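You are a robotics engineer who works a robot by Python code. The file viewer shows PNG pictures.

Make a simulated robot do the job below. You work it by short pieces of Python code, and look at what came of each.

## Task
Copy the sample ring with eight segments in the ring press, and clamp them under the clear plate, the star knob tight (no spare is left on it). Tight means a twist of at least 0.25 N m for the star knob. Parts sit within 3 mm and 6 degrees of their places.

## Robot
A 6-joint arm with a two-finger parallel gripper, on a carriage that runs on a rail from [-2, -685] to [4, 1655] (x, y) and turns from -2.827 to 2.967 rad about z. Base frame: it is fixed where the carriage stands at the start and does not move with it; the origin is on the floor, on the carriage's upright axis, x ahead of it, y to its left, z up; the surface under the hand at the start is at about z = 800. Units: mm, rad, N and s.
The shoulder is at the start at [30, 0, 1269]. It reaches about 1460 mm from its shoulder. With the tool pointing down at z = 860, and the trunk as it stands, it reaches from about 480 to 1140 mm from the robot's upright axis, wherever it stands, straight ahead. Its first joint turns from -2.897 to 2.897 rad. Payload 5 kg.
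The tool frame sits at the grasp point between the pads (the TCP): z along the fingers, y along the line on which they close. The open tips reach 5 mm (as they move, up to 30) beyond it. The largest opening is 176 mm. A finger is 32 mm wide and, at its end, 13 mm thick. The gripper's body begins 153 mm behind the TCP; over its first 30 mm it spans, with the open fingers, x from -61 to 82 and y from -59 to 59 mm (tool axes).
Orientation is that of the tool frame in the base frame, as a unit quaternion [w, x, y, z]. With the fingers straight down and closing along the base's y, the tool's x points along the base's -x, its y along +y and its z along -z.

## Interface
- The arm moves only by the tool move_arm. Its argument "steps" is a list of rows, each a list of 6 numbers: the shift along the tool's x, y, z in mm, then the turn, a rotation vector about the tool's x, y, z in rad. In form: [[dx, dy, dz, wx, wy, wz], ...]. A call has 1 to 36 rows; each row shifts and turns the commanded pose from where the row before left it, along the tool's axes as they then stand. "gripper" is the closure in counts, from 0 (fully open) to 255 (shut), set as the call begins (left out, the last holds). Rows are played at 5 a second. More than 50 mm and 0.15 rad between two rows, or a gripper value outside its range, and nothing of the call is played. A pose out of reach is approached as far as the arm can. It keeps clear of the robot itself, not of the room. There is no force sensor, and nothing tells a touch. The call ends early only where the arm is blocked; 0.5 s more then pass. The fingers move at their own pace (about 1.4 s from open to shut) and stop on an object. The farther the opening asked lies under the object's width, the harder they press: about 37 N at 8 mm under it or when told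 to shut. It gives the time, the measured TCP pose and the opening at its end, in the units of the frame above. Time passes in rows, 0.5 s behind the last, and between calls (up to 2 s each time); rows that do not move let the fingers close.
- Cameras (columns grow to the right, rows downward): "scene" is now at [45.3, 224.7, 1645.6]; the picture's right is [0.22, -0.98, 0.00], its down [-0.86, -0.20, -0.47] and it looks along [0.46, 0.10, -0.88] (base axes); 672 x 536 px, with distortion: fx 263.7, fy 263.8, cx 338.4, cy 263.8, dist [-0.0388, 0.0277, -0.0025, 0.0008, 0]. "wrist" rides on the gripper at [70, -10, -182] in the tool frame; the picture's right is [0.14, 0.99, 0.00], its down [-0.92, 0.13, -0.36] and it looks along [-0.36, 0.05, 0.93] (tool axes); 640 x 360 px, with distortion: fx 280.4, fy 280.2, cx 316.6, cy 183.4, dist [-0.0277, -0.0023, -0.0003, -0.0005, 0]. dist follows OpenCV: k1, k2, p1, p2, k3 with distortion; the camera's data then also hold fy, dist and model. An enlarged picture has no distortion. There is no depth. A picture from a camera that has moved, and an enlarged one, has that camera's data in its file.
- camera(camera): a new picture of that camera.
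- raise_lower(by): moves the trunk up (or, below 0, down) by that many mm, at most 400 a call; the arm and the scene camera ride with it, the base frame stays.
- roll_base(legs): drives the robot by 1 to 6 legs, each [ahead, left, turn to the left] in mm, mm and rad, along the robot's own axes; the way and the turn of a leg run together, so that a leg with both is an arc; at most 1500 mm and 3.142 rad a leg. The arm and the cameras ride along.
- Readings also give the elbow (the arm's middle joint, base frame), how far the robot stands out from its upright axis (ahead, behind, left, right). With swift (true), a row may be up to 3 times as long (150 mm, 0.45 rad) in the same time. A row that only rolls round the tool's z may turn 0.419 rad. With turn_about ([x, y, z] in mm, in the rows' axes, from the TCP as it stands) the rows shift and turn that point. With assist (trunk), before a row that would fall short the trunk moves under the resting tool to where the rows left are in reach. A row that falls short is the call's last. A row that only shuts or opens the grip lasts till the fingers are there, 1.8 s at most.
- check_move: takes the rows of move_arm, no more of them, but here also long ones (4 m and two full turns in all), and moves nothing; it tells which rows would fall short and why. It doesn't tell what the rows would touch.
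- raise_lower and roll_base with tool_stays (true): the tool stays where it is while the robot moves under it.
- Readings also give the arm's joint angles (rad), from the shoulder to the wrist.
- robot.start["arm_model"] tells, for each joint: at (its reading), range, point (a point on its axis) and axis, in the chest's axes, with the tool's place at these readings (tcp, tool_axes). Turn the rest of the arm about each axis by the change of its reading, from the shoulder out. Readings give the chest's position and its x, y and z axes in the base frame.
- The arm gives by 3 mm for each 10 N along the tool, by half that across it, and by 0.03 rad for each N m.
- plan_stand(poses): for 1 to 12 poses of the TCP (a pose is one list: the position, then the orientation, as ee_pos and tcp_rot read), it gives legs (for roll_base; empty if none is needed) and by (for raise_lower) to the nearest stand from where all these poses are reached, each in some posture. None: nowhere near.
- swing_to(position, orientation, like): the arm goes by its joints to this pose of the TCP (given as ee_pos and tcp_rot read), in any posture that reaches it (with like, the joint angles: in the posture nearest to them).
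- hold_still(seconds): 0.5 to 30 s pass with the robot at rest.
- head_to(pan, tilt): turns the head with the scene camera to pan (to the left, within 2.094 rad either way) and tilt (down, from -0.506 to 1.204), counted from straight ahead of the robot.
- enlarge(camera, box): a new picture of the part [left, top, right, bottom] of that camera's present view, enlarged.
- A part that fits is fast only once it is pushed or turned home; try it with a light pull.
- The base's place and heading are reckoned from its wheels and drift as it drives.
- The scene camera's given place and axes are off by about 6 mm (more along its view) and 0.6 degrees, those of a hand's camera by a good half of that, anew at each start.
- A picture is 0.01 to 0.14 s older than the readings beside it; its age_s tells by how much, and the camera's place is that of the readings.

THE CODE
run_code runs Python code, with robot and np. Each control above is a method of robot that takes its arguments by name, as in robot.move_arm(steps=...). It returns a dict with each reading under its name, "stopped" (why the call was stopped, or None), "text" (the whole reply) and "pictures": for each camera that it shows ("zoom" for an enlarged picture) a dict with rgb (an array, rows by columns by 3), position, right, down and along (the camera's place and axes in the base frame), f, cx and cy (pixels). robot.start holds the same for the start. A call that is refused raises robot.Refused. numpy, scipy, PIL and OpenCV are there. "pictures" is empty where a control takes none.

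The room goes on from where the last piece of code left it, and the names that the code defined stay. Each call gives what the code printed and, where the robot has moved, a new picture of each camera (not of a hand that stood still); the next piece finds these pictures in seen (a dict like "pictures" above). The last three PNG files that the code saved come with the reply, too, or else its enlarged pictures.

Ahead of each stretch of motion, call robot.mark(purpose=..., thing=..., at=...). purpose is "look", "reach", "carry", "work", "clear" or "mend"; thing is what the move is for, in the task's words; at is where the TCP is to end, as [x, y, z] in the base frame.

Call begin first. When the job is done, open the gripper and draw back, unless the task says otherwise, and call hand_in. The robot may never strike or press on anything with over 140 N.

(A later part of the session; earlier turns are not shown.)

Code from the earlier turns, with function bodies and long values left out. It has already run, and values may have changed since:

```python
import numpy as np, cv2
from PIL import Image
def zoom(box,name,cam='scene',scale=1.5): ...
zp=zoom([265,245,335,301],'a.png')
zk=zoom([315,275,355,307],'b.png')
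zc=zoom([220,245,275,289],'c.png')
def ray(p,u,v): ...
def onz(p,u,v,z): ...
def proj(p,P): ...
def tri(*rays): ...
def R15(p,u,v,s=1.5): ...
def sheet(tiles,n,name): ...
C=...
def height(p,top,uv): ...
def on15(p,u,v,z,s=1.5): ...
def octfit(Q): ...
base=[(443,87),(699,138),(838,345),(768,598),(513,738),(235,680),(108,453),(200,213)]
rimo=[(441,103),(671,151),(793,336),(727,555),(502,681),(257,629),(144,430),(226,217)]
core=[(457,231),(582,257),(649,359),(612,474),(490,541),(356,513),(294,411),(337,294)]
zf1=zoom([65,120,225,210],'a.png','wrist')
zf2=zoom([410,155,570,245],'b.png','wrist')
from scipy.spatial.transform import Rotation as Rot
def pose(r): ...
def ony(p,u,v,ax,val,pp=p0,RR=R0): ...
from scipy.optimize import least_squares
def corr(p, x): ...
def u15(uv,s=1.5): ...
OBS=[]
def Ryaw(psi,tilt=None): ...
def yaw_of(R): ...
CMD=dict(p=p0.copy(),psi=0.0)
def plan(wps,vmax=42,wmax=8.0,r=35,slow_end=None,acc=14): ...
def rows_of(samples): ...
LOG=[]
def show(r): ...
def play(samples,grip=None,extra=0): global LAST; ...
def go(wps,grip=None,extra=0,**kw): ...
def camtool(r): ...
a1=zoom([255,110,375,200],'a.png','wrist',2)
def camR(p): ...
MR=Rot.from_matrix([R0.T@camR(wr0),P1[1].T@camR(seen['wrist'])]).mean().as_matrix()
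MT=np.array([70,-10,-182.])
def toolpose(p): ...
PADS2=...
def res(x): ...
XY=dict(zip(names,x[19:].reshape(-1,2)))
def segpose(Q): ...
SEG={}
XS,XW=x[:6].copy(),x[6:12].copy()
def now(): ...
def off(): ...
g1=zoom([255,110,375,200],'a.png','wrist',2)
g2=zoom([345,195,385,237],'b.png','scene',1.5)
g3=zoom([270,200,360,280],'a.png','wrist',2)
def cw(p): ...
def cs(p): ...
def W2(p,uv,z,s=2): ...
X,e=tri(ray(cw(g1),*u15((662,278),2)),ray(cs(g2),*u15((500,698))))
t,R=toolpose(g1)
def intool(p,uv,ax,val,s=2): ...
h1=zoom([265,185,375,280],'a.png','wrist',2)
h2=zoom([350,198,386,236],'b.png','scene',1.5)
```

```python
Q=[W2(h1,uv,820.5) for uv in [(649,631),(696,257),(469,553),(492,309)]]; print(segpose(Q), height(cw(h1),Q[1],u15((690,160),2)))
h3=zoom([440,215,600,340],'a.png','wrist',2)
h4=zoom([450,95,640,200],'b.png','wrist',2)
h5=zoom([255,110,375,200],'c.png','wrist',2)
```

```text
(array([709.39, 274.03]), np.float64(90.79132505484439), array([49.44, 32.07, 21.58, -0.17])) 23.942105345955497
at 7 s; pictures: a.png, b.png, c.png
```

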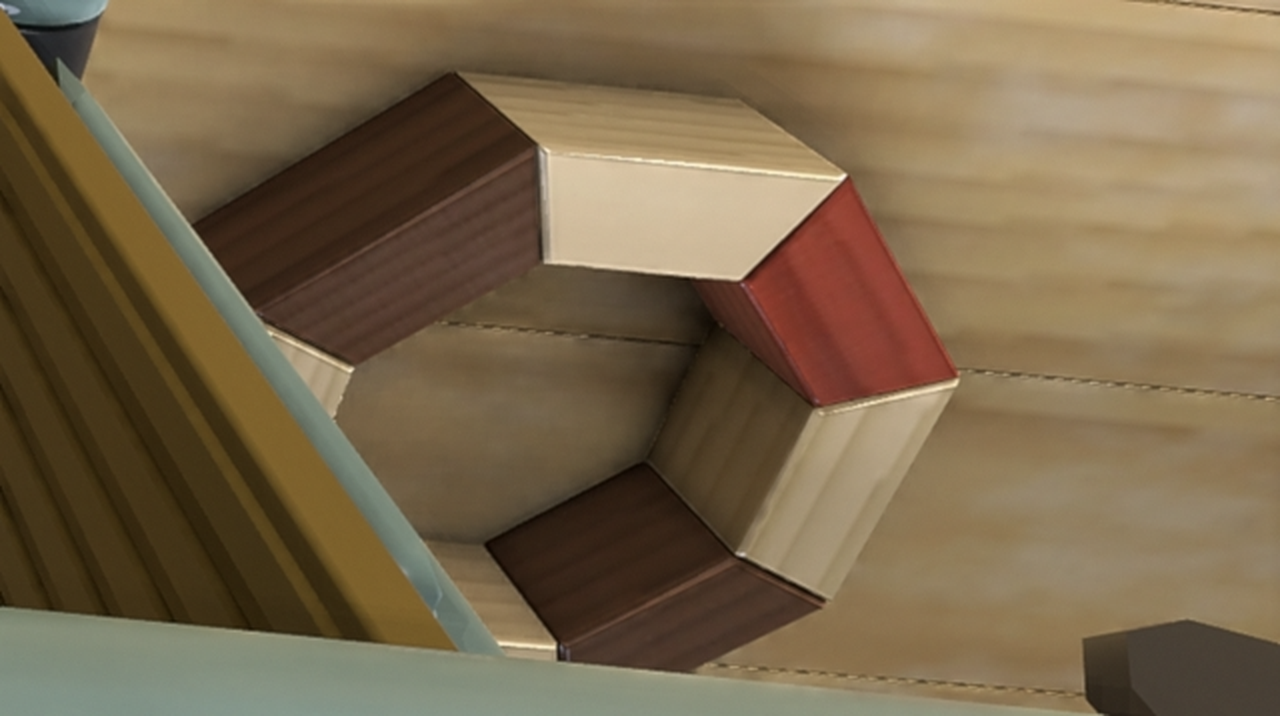

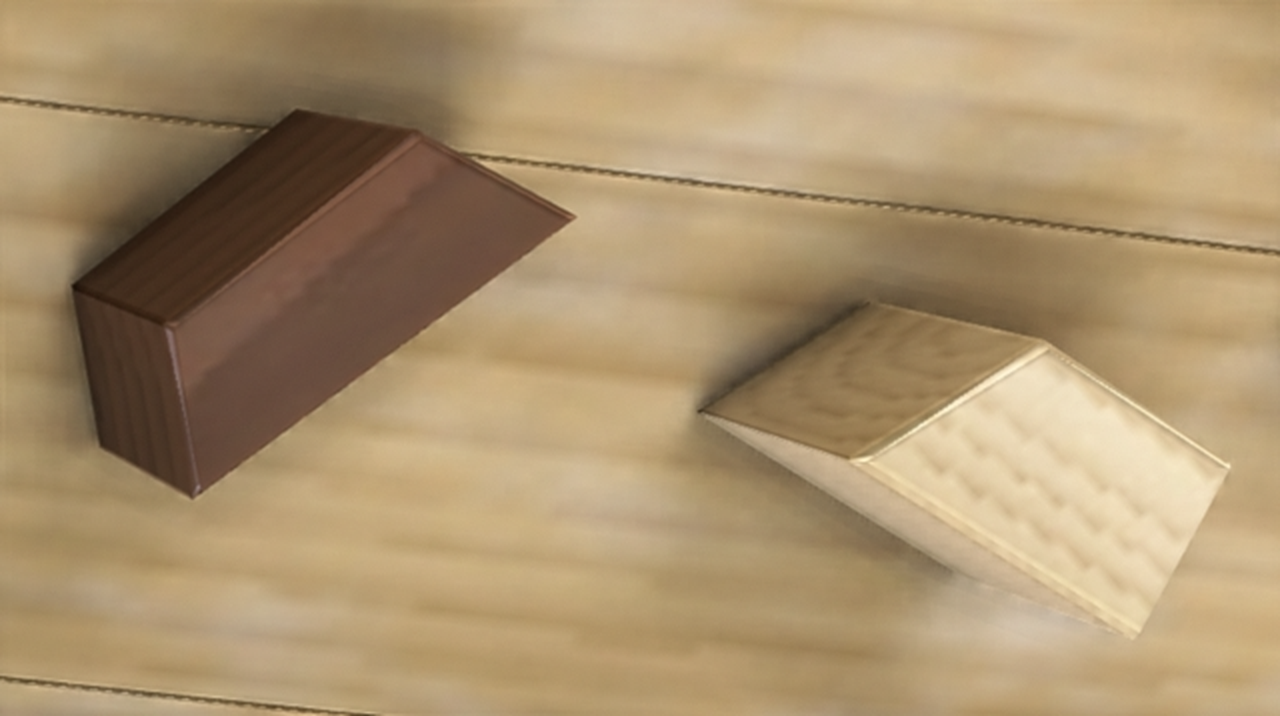

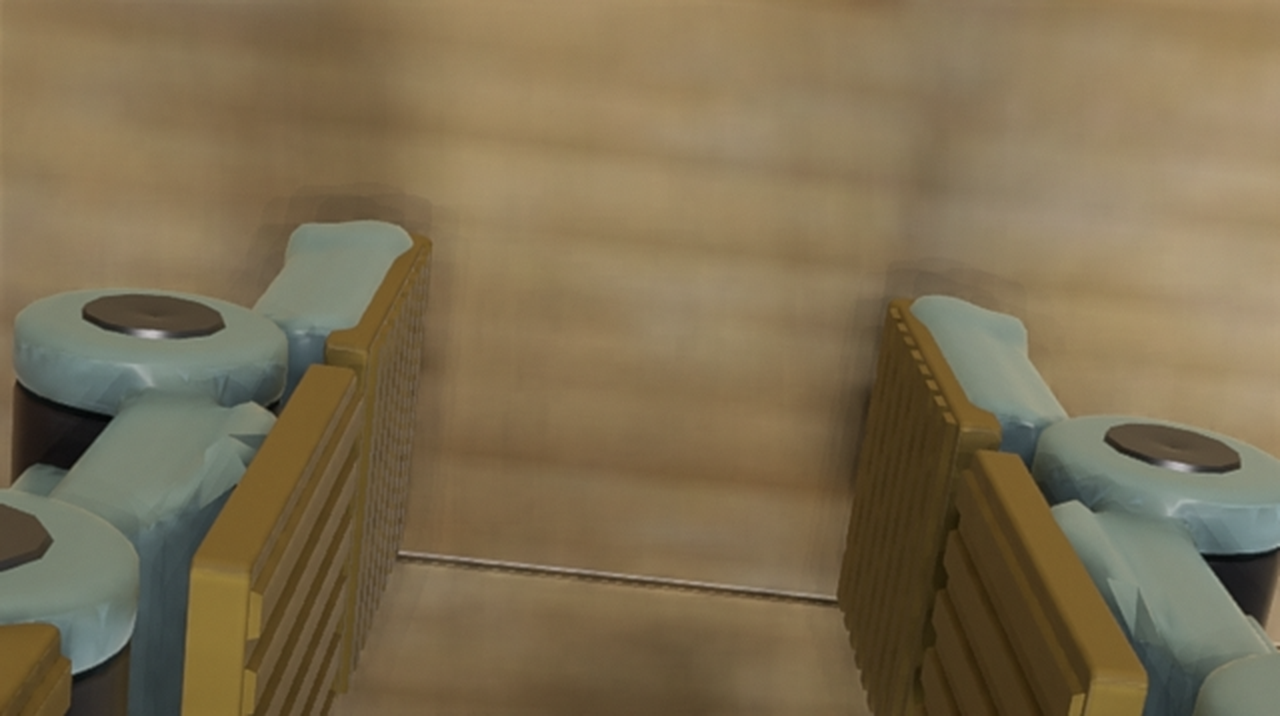

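```python
def addobs(c,p,d,s=2):
    for n,uv in d.items():
        OBS.append((c,p,n,u15(uv,s)))
addobs('w',h3,dict(SE=(540,148),SF=(847,176),SG=(959,379),SH=(826,604),SEi=(544,261),SFi=(745,281),SGi=(818,407),SHi=(736,556),SAi=(560,646),SDi=(355,366),SEb=(455,72)))
addobs('w',h4,dict(D3o1=(577,216),D3o2=(194,499),D3i1=(415,131),D3i2=(171,325),D3i2b=(73,287),D3o2b=(100,447),D3i1b=(297,109),L3o1=(1134,640),L3o2=(857,459),L3i1=(1232,465),L3i2=(1044,343),L3o2b=(700,411)))
addobs('w',h1,dict(M4o1=(649,631),M4o2=(696,257),M4i1=(469,553),M4i2=(492,309),M4o2b=(690,160)))
addobs('s',h2,dict(M4o1=(466,197),M4o2=(420,402),M4i1=(571,252),M4i2=(545,384),M4o2b=(409,484),M4i2b=(531,464)),1.5)
from scipy.sparse import lil_matrix
LEV=dict(top=820.5,bot=798.0)
def level(n):
    if '@' in n: return n.split('@')[1]
    return 'bot' if n.endswith('b') else 'top'
def base_(n): 
    if '@' in n: return n.split('@')[0]
    return n[:-1] if n.endswith('b') else n
def station(c,p): return (c,)+tuple(np.round(p['position']/1.0).astype(int)) 
def BA(sp=0.25,sr=0.0007,verbose=True):
    global XS,XW,XY,PADP,STN
    nm=sorted({base_(o[2]) for o in OBS}); lv=sorted({level(o[2]) for o in OBS}); 
    stn=[];sid=[]
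    for o in OBS:
        if o[0]=='s': sid.append(-1); continue
        for i,q in enumerate(stn):
            if np.linalg.norm(q['position']-o[1]['position'])<0.5 and np.linalg.norm(q['right']-o[1]['right'])<0.002: sid.append(i);break
        else: stn.append(o[1]); sid.append(len(stn)-1)
    X0=[]
    for n in nm:
        o=[o for o in OBS if base_(o[2])==n][-1]; X0.append(onz(corr(o[1],XS if o[0]=='s' else XW),*o[3],LEV.get(level(o[2]),815))[:2])
    groups={}
    for j,o in enumerate(OBS): groups.setdefault(id(o[1]),[]).append(j)
    ni=np.array([nm.index(base_(o[2])) for o in OBS]); li=np.array([lv.index(level(o[2])) for o in OBS]); UV=np.array([o[3] for o in OBS])
    a=17; b=a+len(lv); c=b+6*len(stn)
    def res(x):
        xs,xw=x[:6],x[6:12]; pw,pz0,pl,pz45,dy=x[12:17]; L=x[a:b]; D=x[b:c].reshape(-1,6); Pn=x[c:].reshape(-1,2); r=np.zeros((len(OBS),2))
        for js in groups.values():
            o=OBS[js[0]]; q=corr(o[1],xs if o[0]=='s' else xw+D[sid[js[0]]])
            r[js]=proj(q,np.c_[Pn[ni[js]],L[li[js]]])-UV[js]
        r=list(r.ravel()/1.0)
        for p,uv,sx,y,bb,j in PADS2:
            t,R=toolpose(p); Pt=t+R@np.array([sx*pw,y+np.sign(y)*dy,(pz45 if j else pz0)-pl*bb]); r+=list((proj(corr(p,xw),Pt)[0]-uv)/3)
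        r+=list(xs[:3]/[4,4,8])+list(xs[3:]/0.007)+list(xw[:3]/[3,3,4])+list(xw[3:]/0.004)+[(pz0-5)/1,(pz45-30)/1,dy/0.7]
        r+=list((D/[sp,sp,sp,sr,sr,sr]).ravel())
        return np.array(r)
    x0=np.r_[XS,XW,15.5,5,42,30,0.5,[LEV.get(l,815) for l in lv],np.zeros(6*len(stn)),np.ravel(X0)]
    sol=least_squares(res,x0,x_scale='jac',loss='soft_l1',f_scale=2); x=sol.x
    sd=np.sqrt(np.diag(np.linalg.pinv(sol.jac.T@sol.jac)))
    XS,XW=x[:6].copy(),x[6:12].copy(); XY=dict(zip(nm,x[c:].reshape(-1,2))); LEV.update(dict(zip(lv,x[a:b]))); PADP=x[12:17]; STN=list(zip(stn,x[b:c].reshape(-1,6)))
    if verbose:
        print('rms',np.sqrt(np.mean(sol.fun[:2*len(OBS)]**2)).round(2),'XS',XS[:3],np.degrees(XS[3:]),'XW',XW[:3],np.degrees(XW[3:]),'sd',sd[6:9],np.degrees(sd[9:12]),'pads',PADP)
        print({l:(round(LEV[l],2),round(s,2)) for l,s in zip(lv,sd[a:b])})
        for q,d in STN: print('  stn',q['position'],d[:3],np.degrees(d[3:]))
        e=np.abs(sol.fun[:2*len(OBS)]).reshape(-1,2).max(1); print('worst',[(OBS[j][0],OBS[j][2],round(e[j],1)) for j in np.argsort(-e)[:5]])
BA()
for k in list(C)+['M4']: SEG[k]=segpose([XY[k+n] for n in('o1','o2','i1','i2')]); print(k,SEG[k])
```

```text
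rms 0.61 XS [-4.67  0.5  15.25] [-0.15 -0.55 -0.12] XW [0.39 5.46 1.68] [0.05 0.27 0.24] sd [0.3  0.42 1.23] [0.08 0.07 0.08] pads [15.47  4.93 41.84 29.97  0.53]
{'bot': (np.float64(797.82), np.float64(1.39)), 'top': (np.float64(820.5), np.float64(1.36))}
  stn [ 614.8  -33.1 1325.5] [ 0.    0.01 -0.01] [ 0.01 -0.02  0.01]
  stn [ 573.2  262.4 1096.2] [0.47 0.1  0.03] [-0.01  0.05  0.01]
  stn [ 571.3  260.9 1021.3] [-0.52 -0.11 -0.03] [ 0.   -0.02 -0.01]
worst [('s', 'D3i1', np.float64(2.9)), ('s', 'M4o2', np.float64(2.4)), ('s', 'D3o1', np.float64(1.9)), ('s', 'M4i2', np.float64(1.8)), ('w', 'L3i2', np.float64(1.6))]
R3 (array([717.12, 692.89]), np.float64(-78.37457288443522), array([48.95, 32.08, 21.48, -0.04]))
L1 (array([637.69, 689.73]), np.float64(-50.11431750997517), array([49.64, 31.46, 21.02,  0.86]))
L2 (array([586.72, 572.66]), np.float64(-15.202891498732782), array([50.49, 32.96, 20.75, -0.1 ]))
L3 (array([614.02, 500.32]), np.float64(-21.464877698317547), array([50.06, 32.63, 21.  , -0.04]))
D1 (array([511.92, 634.15]), np.float64(6.938395767166927), array([50.31, 32.89, 21.08, -0.37]))
D2 (array([530.02, 528.63]), np.float64(147.31418312055285), array([50.4 , 32.5 , 21.27,  0.32]))
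D3 (array([602.46, 403.19]), np.float64(49.50194263138909), array([50.31, 32.31, 21.05, -0.05]))
L4 (array([644.27, 270.47]), np.float64(88.63701366444641), array([50.26, 32.21, 21.39,  0.14]))
R1 (array([508.96, 364.99]), np.float64(-103.1733832254669), array([50.14, 32.57, 21.41,  0.01]))
R2 (array([512.91, 265.04]), np.float64(-63.34264904719346), array([49.43, 32.24, 21.46, -0.31]))
M4 (array([709.38, 273.49]), np.float64(90.70447685020233), array([49.5 , 31.77, 21.43,  0.09]))
at 7 s; pictures: none, as the robot has not moved
```

```python
tgt=np.r_[709.4,273.8,838.5,0.7]-np.array([-1.0,0,-0.8,0])
go([tgt],vmax=30,acc=10)
print(off())
k1=zoom([255,120,375,210],'a.png','wrist',2)
k2=zoom([350,186,386,224],'b.png','scene',1.5)
```

```text
t 8.0 pos [708.9 272.2 838.8] yaw 0.80 tilt [-0.002, 0.004] grip 44.1 err [-1.5 -1.6 -0.5] stopped None j [-0.379, 0.951, 0.0, 1.899, 0.012, 0.295, 0.354]
[-0.79 -0.12 -1.52  0.01]
at 8 s; pictures: scene, wrist, a.png, b.png
```

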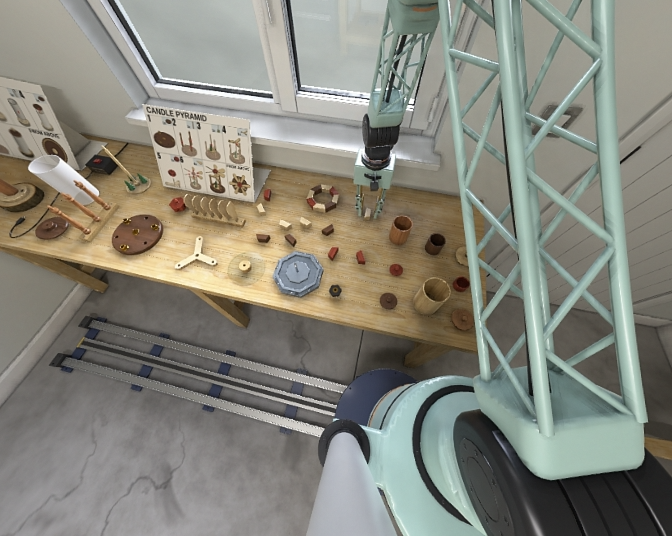

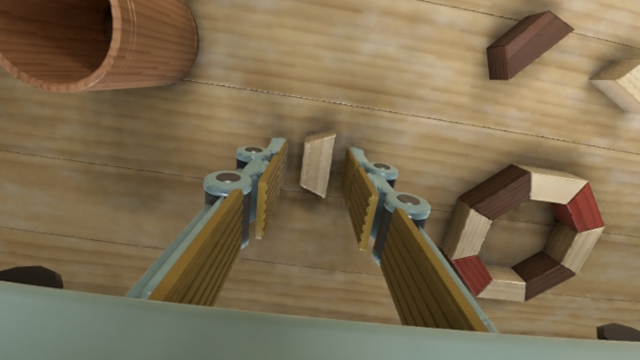

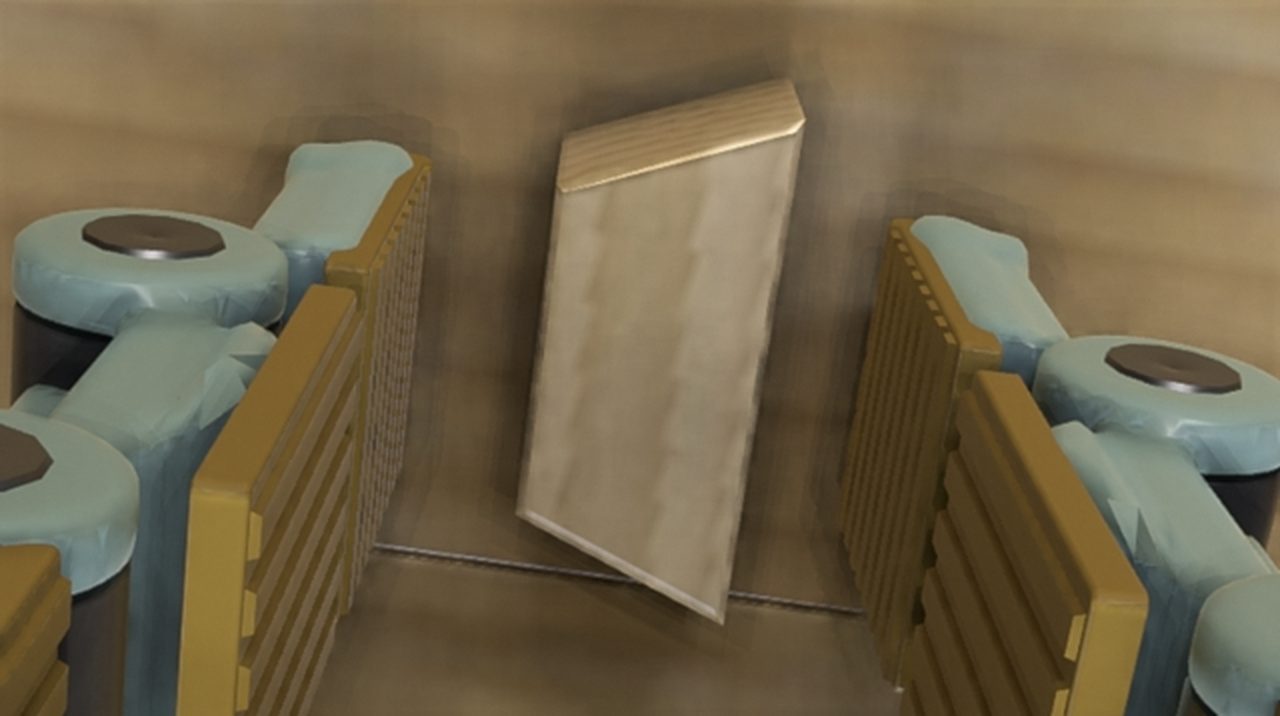

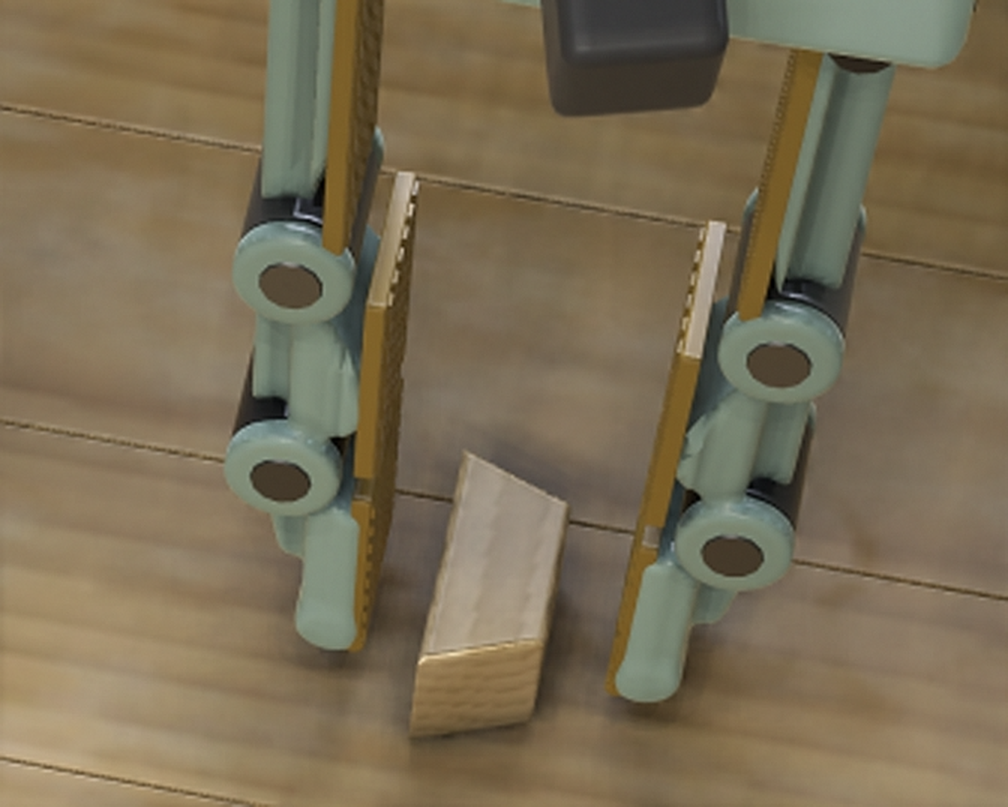

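```python
def seg_in_tool(p,uvs,ztool,s=2):
    Q=[intool(p,uv,2,ztool,s) for uv in uvs]; return segpose(Q)
t,R=toolpose(k1); print(t)
uv=[(724,625),(805,121),(516,514),(557,189)]
print(segpose([W2(k1,q,820.5) for q in uv]), seg_in_tool(k1,uv,t[2]-820.5))
play([],grip=231,extra=1)
print(off())
k3=zoom([255,120,375,210],'a.png','wrist',2)
k4=zoom([350,186,386,224],'b.png','scene',1.5)
```

```text
[709.61 273.68 837.78]
(array([708.42, 274.36]), np.float64(90.7472523655898), array([50.18, 32.08, 21.5 ,  0.12])) (array([1.08, 0.62]), np.float64(89.94571224452923), array([50.25, 32.13, 21.5 ,  0.13]))
t 9.2 pos [709.6 273.2 839. ] yaw 0.80 tilt [-0.002, 0.004] grip 21.7 err [-0.8 -0.6 -0.3] stopped None j [-0.38, 0.951, 0.0, 1.899, 0.01, 0.293, 0.356]
[-0.95 -0.38 -0.76  0.04]
at 9 s; pictures: scene, wrist, a.png, b.png
```

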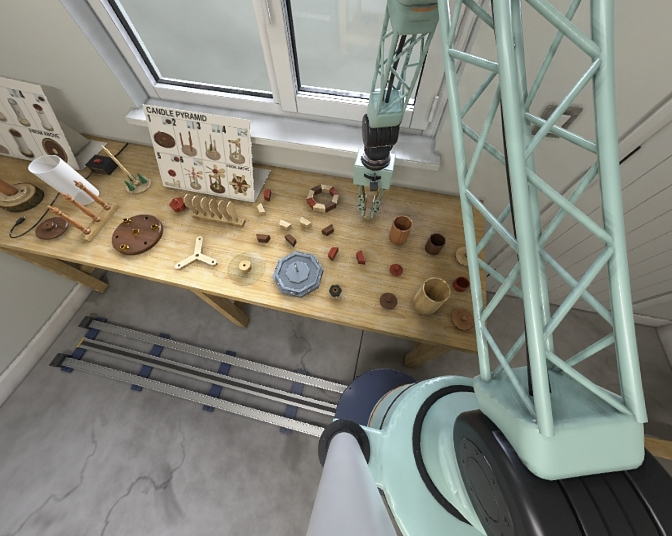

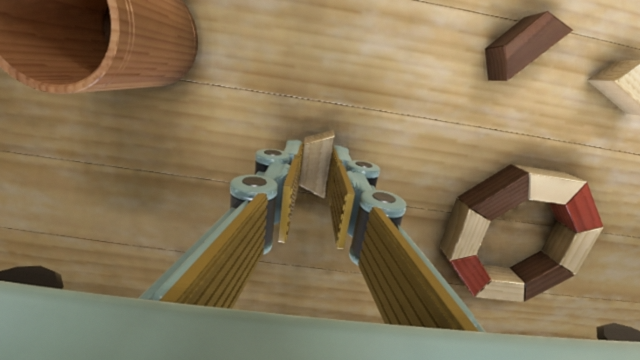

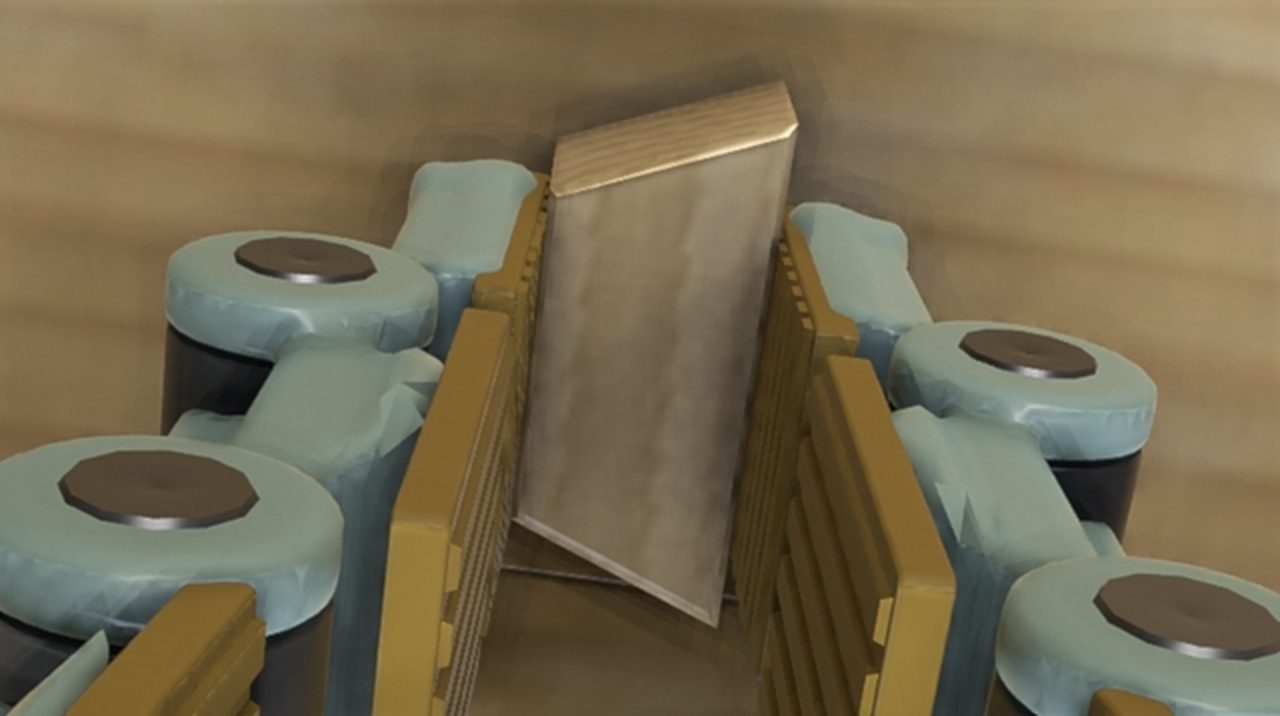

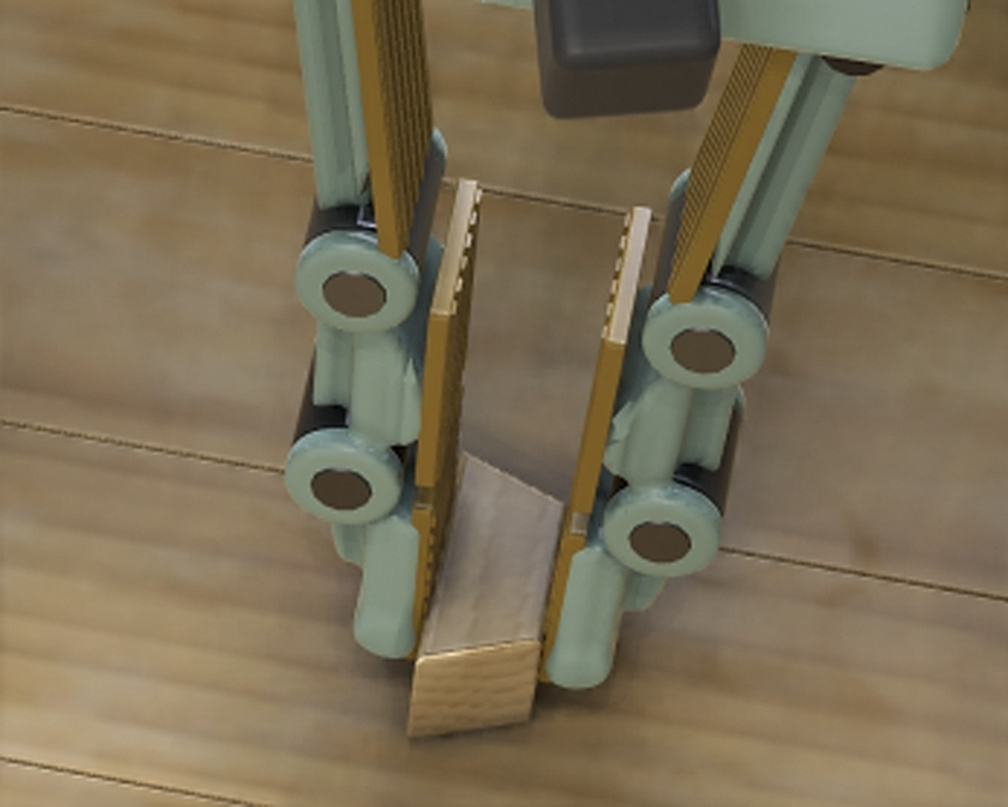

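```python
t,R=toolpose(k3); uv=[(717,627),(798,125),(512,517),(551,194)]
print(t,seg_in_tool(k3,uv,t[2]-820.5)); INH=seg_in_tool(k3,uv,t[2]-820.5); ZIN=t[2]-820.5
addobs('w',k1,dict(M4o1=(724,625),M4o2=(805,121),M4i1=(516,514),M4i2=(557,189),M4o2b=(790,78),M4i2b=(563,136)))
zpc=cs(zp)
for n,q,z in (('base',base,808),('rim',rimo,816),('core',core,816)): print(n,octfit([on15(zpc,*p,z) for p in q]))
print('base h',height(zpc,on15(zpc,513,738,808),u15((516,759))),'rim h',height(zpc,on15(zpc,502,681,816),u15((503,694))),'core h',height(zpc,on15(zpc,490,541,816),u15((492,557))))
b=on15(zpc,471,381,816); print('stud base',b,'top h',-height(zpc,b,u15((433,270))))
print('knob',on15(cs(zk),509,374,830),'hub',on15(cs(zc),448,370,830))
```

```text
[709.45 273.42 838.54] (array([0.43, 0.15]), np.float64(89.93693137975683), array([50.3 , 32.08, 21.39,  0.2 ]))
base (array([406.11, 464.52]), np.float64(82.1751405191645), np.float64(0.3226689116595767), np.float64(0.13576396661670742))
rim (array([406.75, 464.89]), np.float64(72.3451901874176), np.float64(0.21613677308580295), np.float64(0.026256476210654967))
core (array([406.48, 464.36]), np.float64(39.18062119479513), np.float64(0.2876002662161507), np.float64(0.10717655329999332))
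base h 12.715175721318246 rim h 7.380990561317844 core h 8.783336648281647
stud base [407.   464.84 816.  ] top h 57.58342099121387
knob [364.71 320.85 830.  ] hub [382.44 648.07 830.  ]
at 9 s; pictures: none, as the robot has not moved
```

```python
s_=plan([(709.4,274,900,0.7),(490,505,915,0),(407,516.5,895,0)],r=[45,60]); print(len(s_)); c=robot.check_move(steps=rows_of(s_))['text']; print(c)
if c.startswith('every'):
    robot.mark(purpose='carry',thing='light segment',at=[407,516.5,850.5])
    play(s_); print(off())
```

```text
14
every row is in reach
t 12.5 pos [407.  516.3 895.1] yaw -0.00 tilt [0.0, -0.002] grip 21.7 err [ 0.  -0.2  0.1] stopped None j [-0.942, 0.815, 0.0, 2.129, -0.014, 0.199, 0.953]
[-1.03  1.64  0.3   0.12]
at 12 s; pictures: scene, wrist
```

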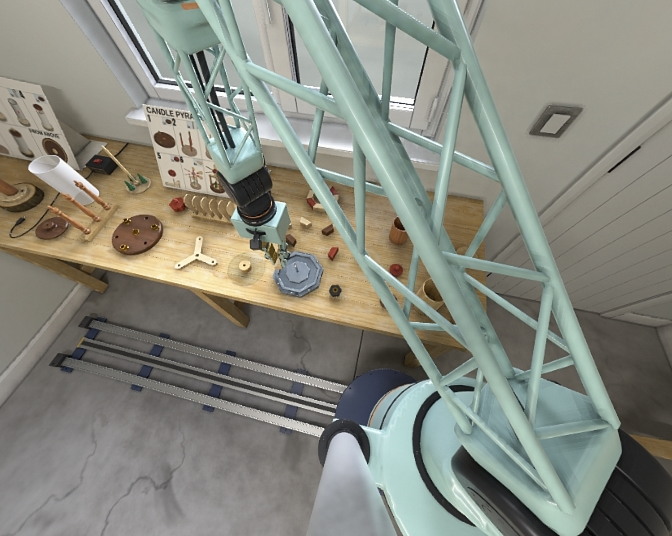

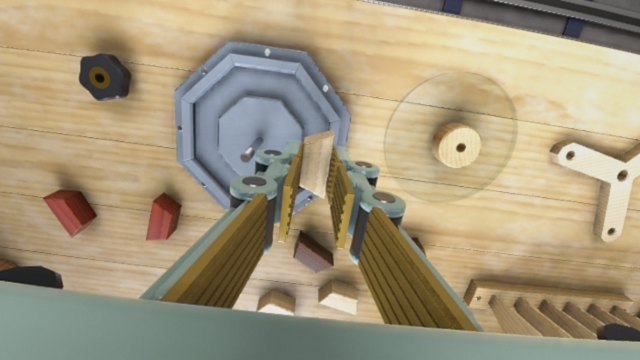

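```python
m1=zoom([165,35,365,147],'a.png','wrist',2)
m2=zoom([160,115,345,219],'b.png','wrist',2)
m3=zoom([255,120,375,210],'c.png','wrist',2)
mk=zoom([50,47,160,109],None,'wrist',2); mp=zoom([370,65,540,210],None,'wrist',2); mh=zoom([400,116,510,178],None,'wrist',2); mr=zoom([30,170,200,255],None,'wrist',2); md=zoom([245,222,375,322],None,'wrist',2)
```

```text
at 12 s; pictures: a.png, b.png, c.png
```

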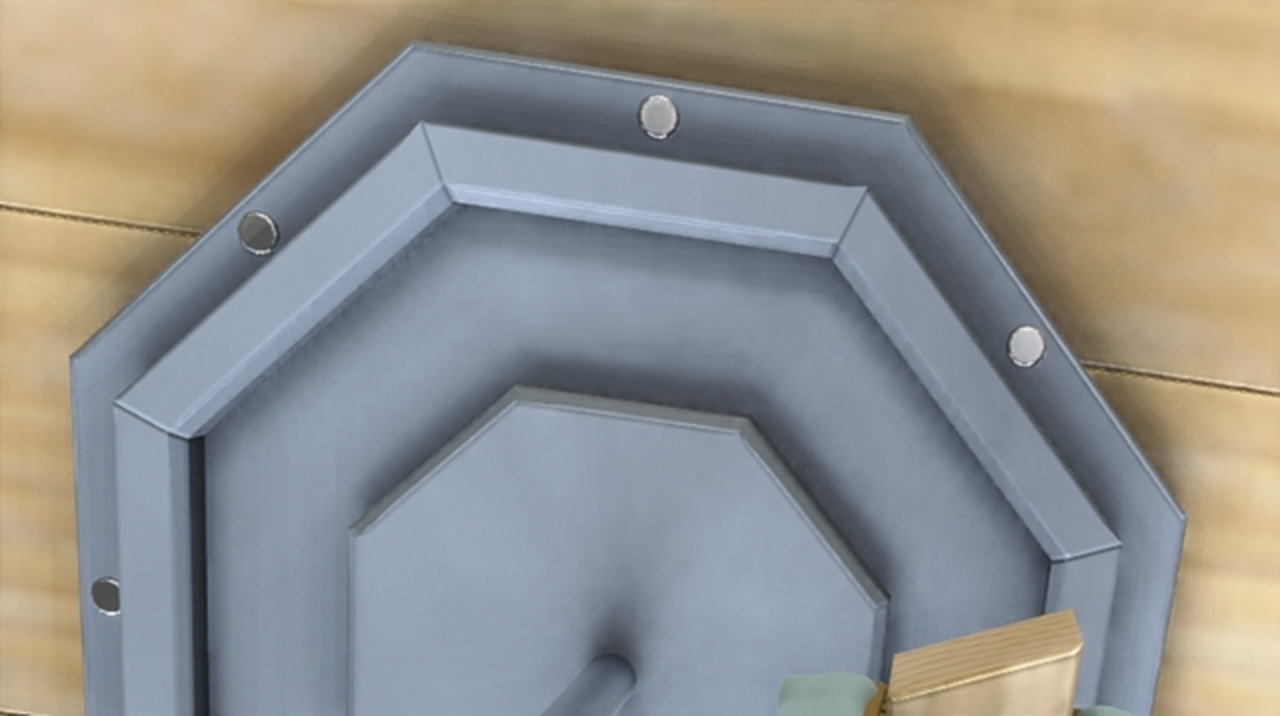

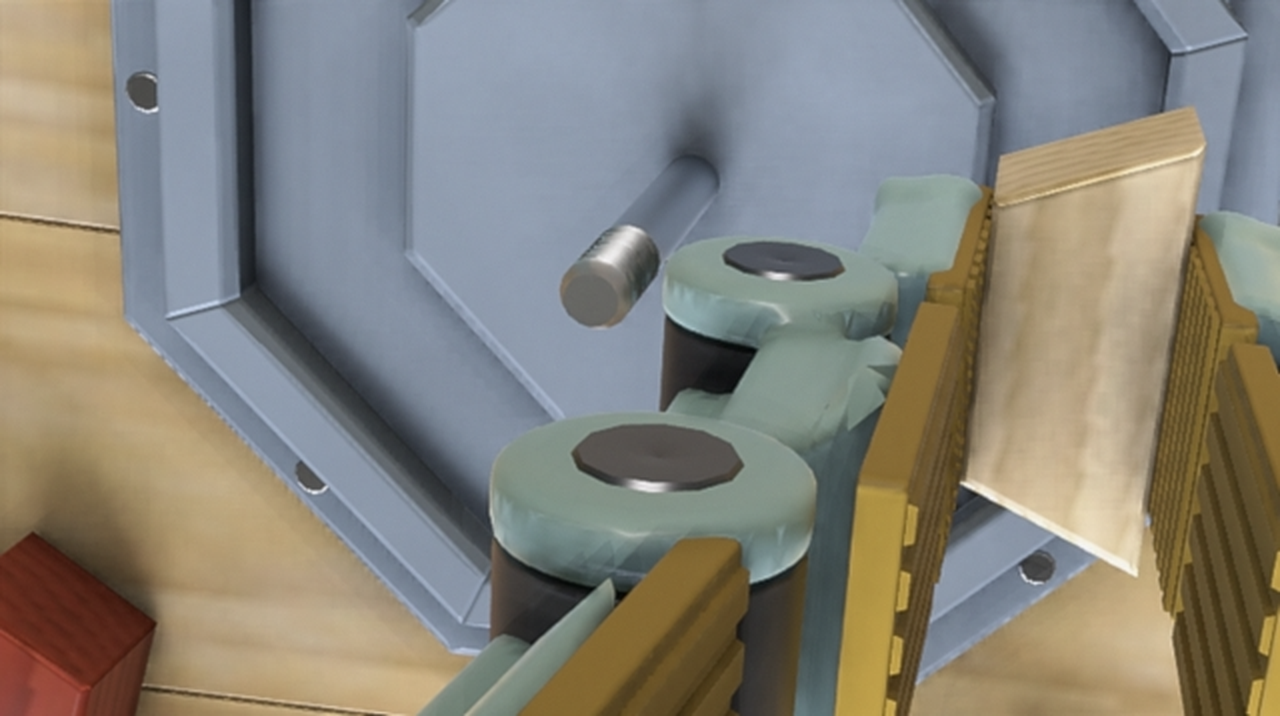

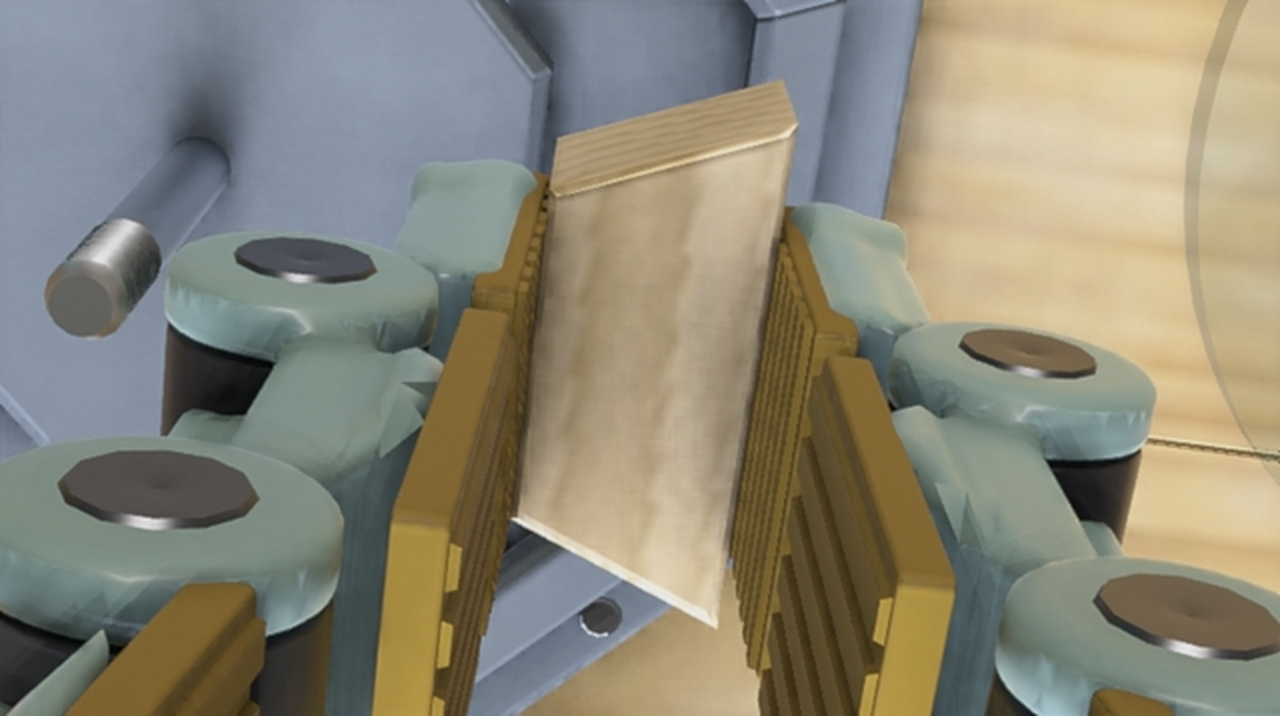

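```python
addobs('s',zp,{'v0@rim':(441,103),'v1@rim':(226,217),'v2@rim':(144,430),'v3@rim':(257,629),'v4@rim':(502,681),'v5@rim':(727,555),'v6@rim':(793,336),'v7@rim':(671,151),
 's2@scr':(171,332),'s3@scr':(185,551),'s4@scr':(376,686),'s5@scr':(629,648),'s6@scr':(783,460),'s7@scr':(751,245),'stud@stud':(433,268)},1.5)
addobs('w',m1,{'v4@rim':(422,121),'v3@rim':(867,186),'v2@rim':(1121,545),'v5@rim':(113,402),'s4@scr':(659,116),'s5@scr':(258,232),'s3@scr':(1026,345)})
addobs('w',m2,{'v6@rim':(166,316),'v7@rim':(464,625),'stud@stud':(591,294)})
LEV.update(rim=818,scr=811,stud=876)
def save(z,name,s=2):
    im=Image.fromarray(z['rgb']); im.resize((int(im.width*s),int(im.height*s)),Image.LANCZOS).save(name)
save(mr,'a.png');save(md,'b.png');save(mk,'c.png')
```

```text
at 12 s; pictures: a.png, b.png, c.png
```

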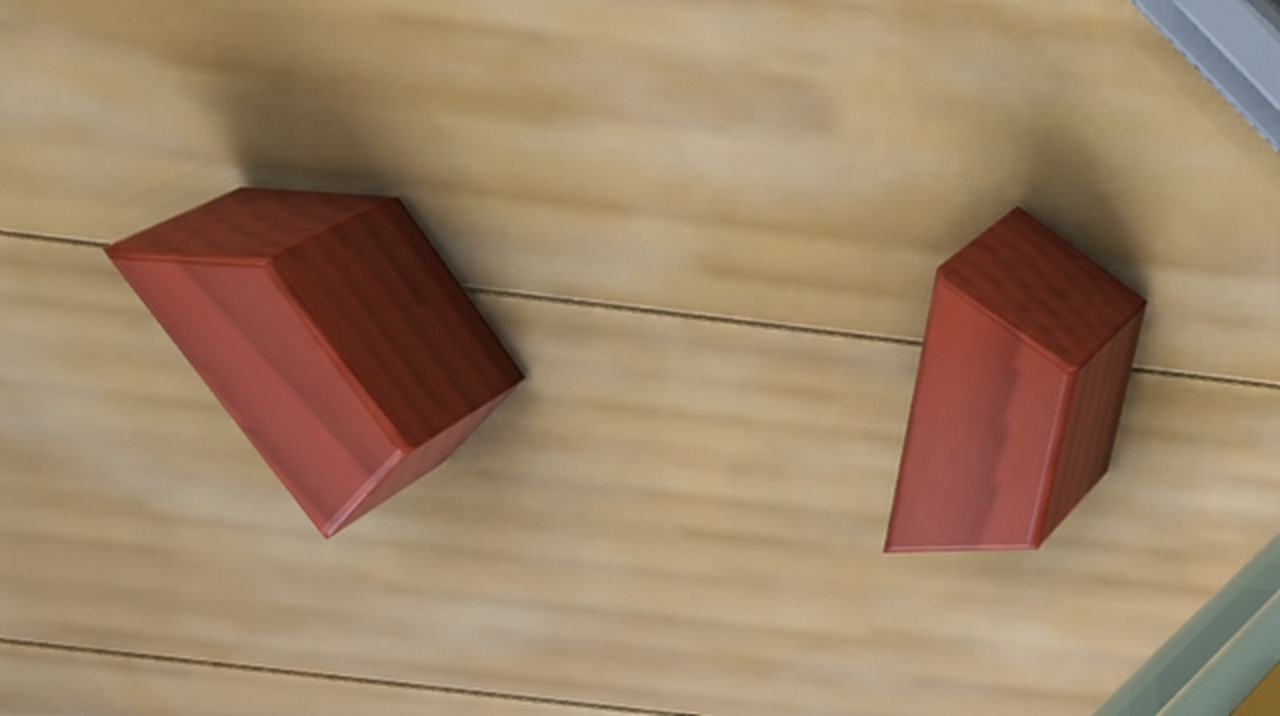

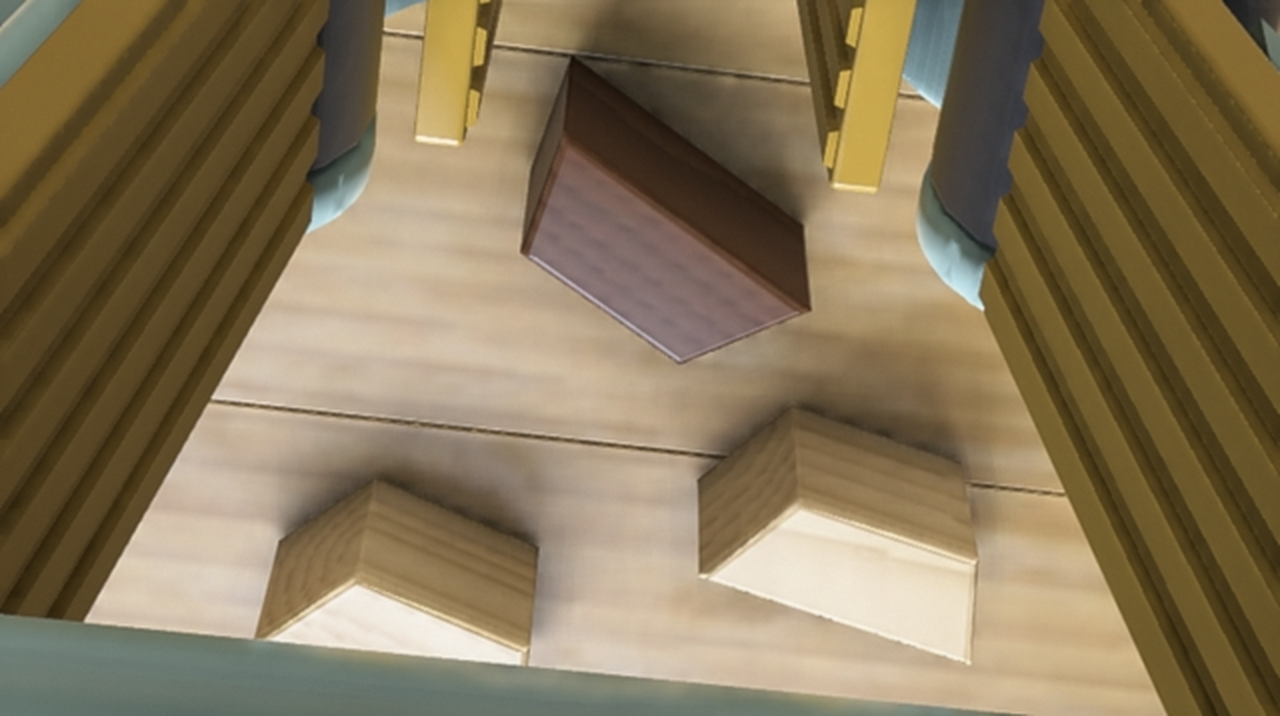

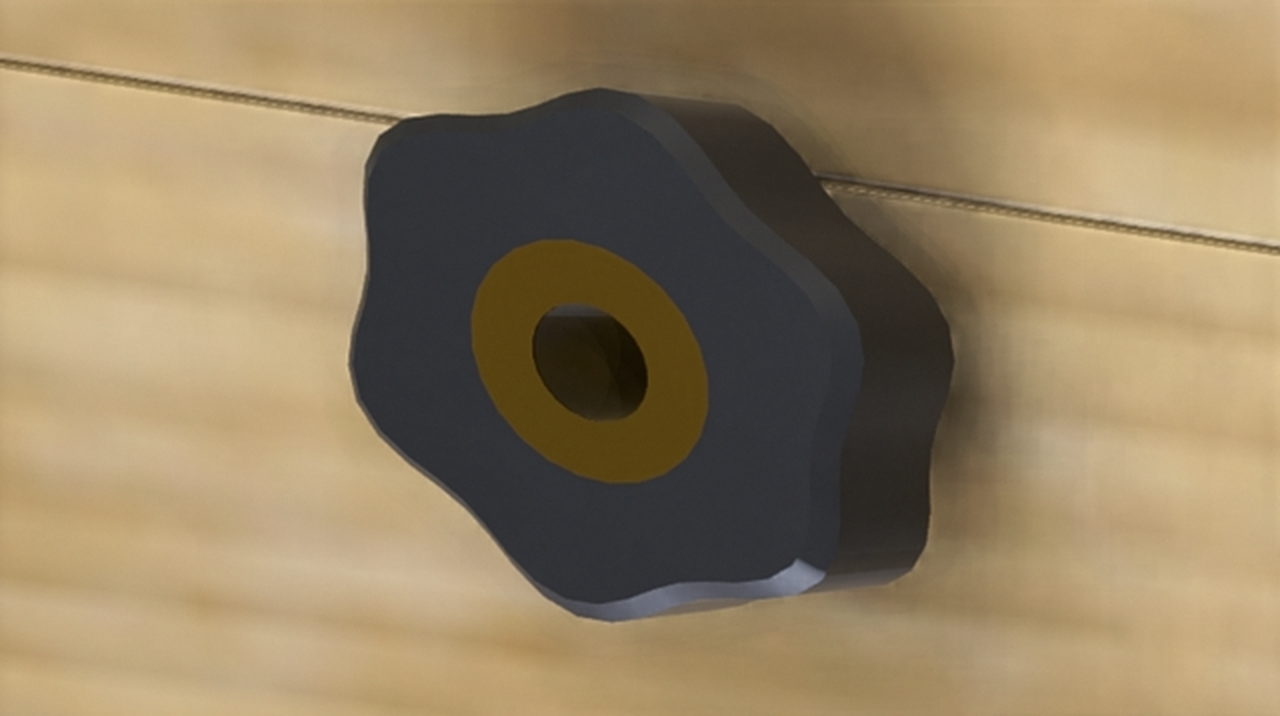

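```python
addobs('w',mr,dict(R2o2=(104,249),R2o1=(327,540),R2i2=(272,261),R2i1=(405,450),R2i2b=(399,197),R2i1b=(525,377),R2o2b=(243,187),R1o2=(937,269),R1o1=(884,553),R1i2=(1074,371),R1i1=(1038,549),R1o2b=(1018,206),R1i2b=(1147,301),R1i1b=(1109,470)))
addobs('w',md,dict(D2o2=(565,133),D2o1=(811,310),D2i2=(521,253),D2i1=(680,364),D2o2b=(573,56),D2o1b=(804,225),L2o1=(971,665),L2o2=(699,577),L2i1=(978,561),L2i2=(799,504)))
addobs('w',mk,{'knob@knob':(590,361)}); addobs('s',zk,{'knob@knob':(509,374)},1.5); LEV['knob']=825
BA(sp=0.5)
print('rim',octfit([XY['v%d'%i] for i in range(8)]),'stud',XY['stud'],'knob',XY['knob'])
print('screws',[np.round(XY['s%d'%i]-XY['stud'],1) for i in range(2,8)])
def cst(p):
    for q,d in STN:
        if np.linalg.norm(q['position']-p['position'])<0.5 and np.linalg.norm(q['right']-p['right'])<0.002: return corr(p,XW+d)
    return corr(p,XW)
PC=octfit([XY['v%d'%i] for i in range(8)])[0]
def onvert(p,uv,k,s=2):
    # intersect the ray with the vertical plane through the centre and vertex k
    a=np.radians(22.5+45*k); n=np.array([-np.sin(a),np.cos(a),0]); o,d=ray(p,*u15(uv,s)); X=o+d*((np.r_[PC,0]-o)@n)/(d@n)
    return round(np.linalg.norm(X[:2]-PC)*np.cos(np.pi/8),2),round(X[2],2)
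def apo(p,uv,z,s=2):
    X=onz(p,*u15(uv,s),z); return round(np.linalg.norm(X[:2]-PC)*np.cos(np.pi/8),2)
q=cst(m1); zr=LEV['rim']
print('chamfer top',[apo(q,uv,zr) for uv in ((445,187),(838,243),(169,433))])
print('chamfer bottom',[[apo(q,uv,zr-d) for uv in ((454,203),(833,257),(1051,561),(189,438))] for d in (2,3,4)])
print('floor wall',[[apo(q,(204,436),z),apo(cst(m2),(255,287),z)] for z in (808,810,812)])
print('core top',[[apo(q,uv,z) for uv in ((516,400),(740,430),(876,606),(354,535))]+[apo(cst(m2),(412,254),z)] for z in (816,818)])
print('core base',[[apo(q,uv,z) for uv in ((515,385),(749,417),(888,599),(349,527))] for z in (810,816)])
print('base',[[apo(q,uv,z) for uv in ((413,42),(909,117),(1188,517),(70,358))] for z in (808,810)])
```

```text
rms 0.6 XS [-5.67  0.73 15.18] [-0.14 -0.54 -0.04] XW [0.63 5.58 1.62] [0.08 0.21 0.29] sd [0.23 0.38 1.23] [0.06 0.05 0.06] pads [15.47  4.91 41.87 29.98  0.54]
{'bot': (np.float64(797.56), np.float64(1.33)), 'knob': (np.float64(821.59), np.float64(1.37)), 'rim': (np.float64(818.89), np.float64(1.39)), 'scr': (np.float64(811.81), np.float64(1.44)), 'stud': (np.float64(877.83), np.float64(1.56)), 'top': (np.float64(820.29), np.float64(1.32))}
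  stn [ 614.8  -33.1 1325.5] [ 0.24 -0.04 -0.37] [0.01 0.01 0.01]
  stn [ 573.2  262.4 1096.2] [ 1.19  0.08 -0.03] [-0.01  0.03  0.02]
  stn [ 571.3  260.9 1021.3] [-0.19 -0.3  -0.03] [-0.    0.01  0.  ]
  stn [ 640.7  262.1 1020.1] [-0.56  0.6   0.51] [-0.01 -0.01 -0.  ]
  stn [ 336.2  508.3 1077.4] [-0.44 -0.28 -0.1 ] [ 0.01 -0.03 -0.02]
worst [('s', 'D3i1', np.float64(3.0)), ('s', 'M4o2', np.float64(2.7)), ('s', 'R2o2', np.float64(2.3)), ('w', 'R2i1', np.float64(2.1)), ('s', 'M4i2', np.float64(1.9))]
rim (array([405.54, 464.91]), np.float64(72.10878804550877), np.float64(0.17870987007980396), np.float64(44.99924239514803)) stud [405.08 464.8 ] knob [367.71 322.69]
screws [array([ 0.2, 77.5]), array([-54.3,  54.7]), array([-76.8,   0.2]), array([-54.4, -54.4]), array([  0.1, -77. ]), array([ 54.8, -54.3])]
chamfer top [np.float64(64.25), np.float64(64.5), np.float64(64.49)]
chamfer bottom [[np.float64(62.41), np.float64(62.67), np.float64(62.31), np.float64(62.6)], [np.float64(62.5), np.float64(62.64), np.float64(62.32), np.float64(62.9)], [np.float64(62.6), np.float64(62.61), np.float64(62.32), np.float64(63.2)]]
floor wall [[np.float64(63.59), np.float64(64.36)], [np.float64(62.99), np.float64(63.43)], [np.float64(62.41), np.float64(62.51)]]
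core top [[np.float64(37.93), np.float64(37.68), np.float64(37.6), np.float64(38.97), np.float64(39.17)], [np.float64(37.93), np.float64(37.93), np.float64(37.78), np.float64(38.54), np.float64(38.4)]]
core base [[np.float64(39.8), np.float64(39.05), np.float64(38.98), np.float64(41.27)], [np.float64(39.74), np.float64(39.75), np.float64(39.46), np.float64(39.96)]]
base [[np.float64(82.24), np.float64(82.07), np.float64(82.25), np.float64(82.88)], [np.float64(81.92), np.float64(81.99), np.float64(82.08), np.float64(82.15)]]
at 12 s; pictures: none, as the robot has not moved
```

```python
def tool_from(q):
    # true tool pose from a corrected camera
    Rc=camR(q)@Rot.from_rotvec(XW[3:]).as_matrix().T; pos=np.array(q['position'])-Rc@XW[:3]; R=Rc@MR.T; return pos-R@MT,R
PC=(PC*2+XY['stud'])/3; RS=51.1; ZF=811.6; HS=LEV['top']-LEV['bot']; print(PC,HS)
uv=[(717,627),(798,125),(512,517),(551,194)]
t3,R3=toolpose(k3); ZIN=t3[2]-LEV['top']; INH=seg_in_tool(m3,uv,ZIN); print(INH,ZIN)
t,R=tool_from(cst(m1)); segc=t+R@np.r_[INH[0],ZIN+HS/2]; print(t,yaw_of(R),R[:2,2],segc)
zplace=ZF+HS+ZIN; print('zplace',zplace)
d=PC+[0,RS]-segc[:2]; print(d)
# blend the present offset with the mean one seen so far
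tgt=np.r_[CMD['p'][:2]+d,zplace+12+0.5,0]
go([tgt],vmax=25,acc=8); print(off())
n1=zoom([165,35,365,147],'a.png','wrist',2)
n3=zoom([255,100,375,190],'b.png','wrist',2)
n4=zoom([262,245,302,277],'c.png','scene',1.5)
```

```text
[405.39 464.87] 22.736698268676832
(array([0.37, 0.16]), np.float64(90.00812255790449), array([50.36, 32.12, 21.41,  0.21])) 18.24927855908777
[405.73 517.55 895.29] 0.1308900970663869 [-0. -0.] [405.33 517.64 865.67]
zplace 852.5859768277646
[ 0.06 -1.67]
t 13.6 pos [408.  514.3 864.2] yaw -0.00 tilt [0.0, 0.0] grip 21.7 err [ 0.94 -0.53 -0.89] stopped None j [-0.939, 0.864, 0.0, 2.126, -0.01, 0.154, 0.948]
[-0.72 -0.52 -0.4   0.09]
at 14 s; pictures: scene, wrist, a.png, b.png, c.png
```

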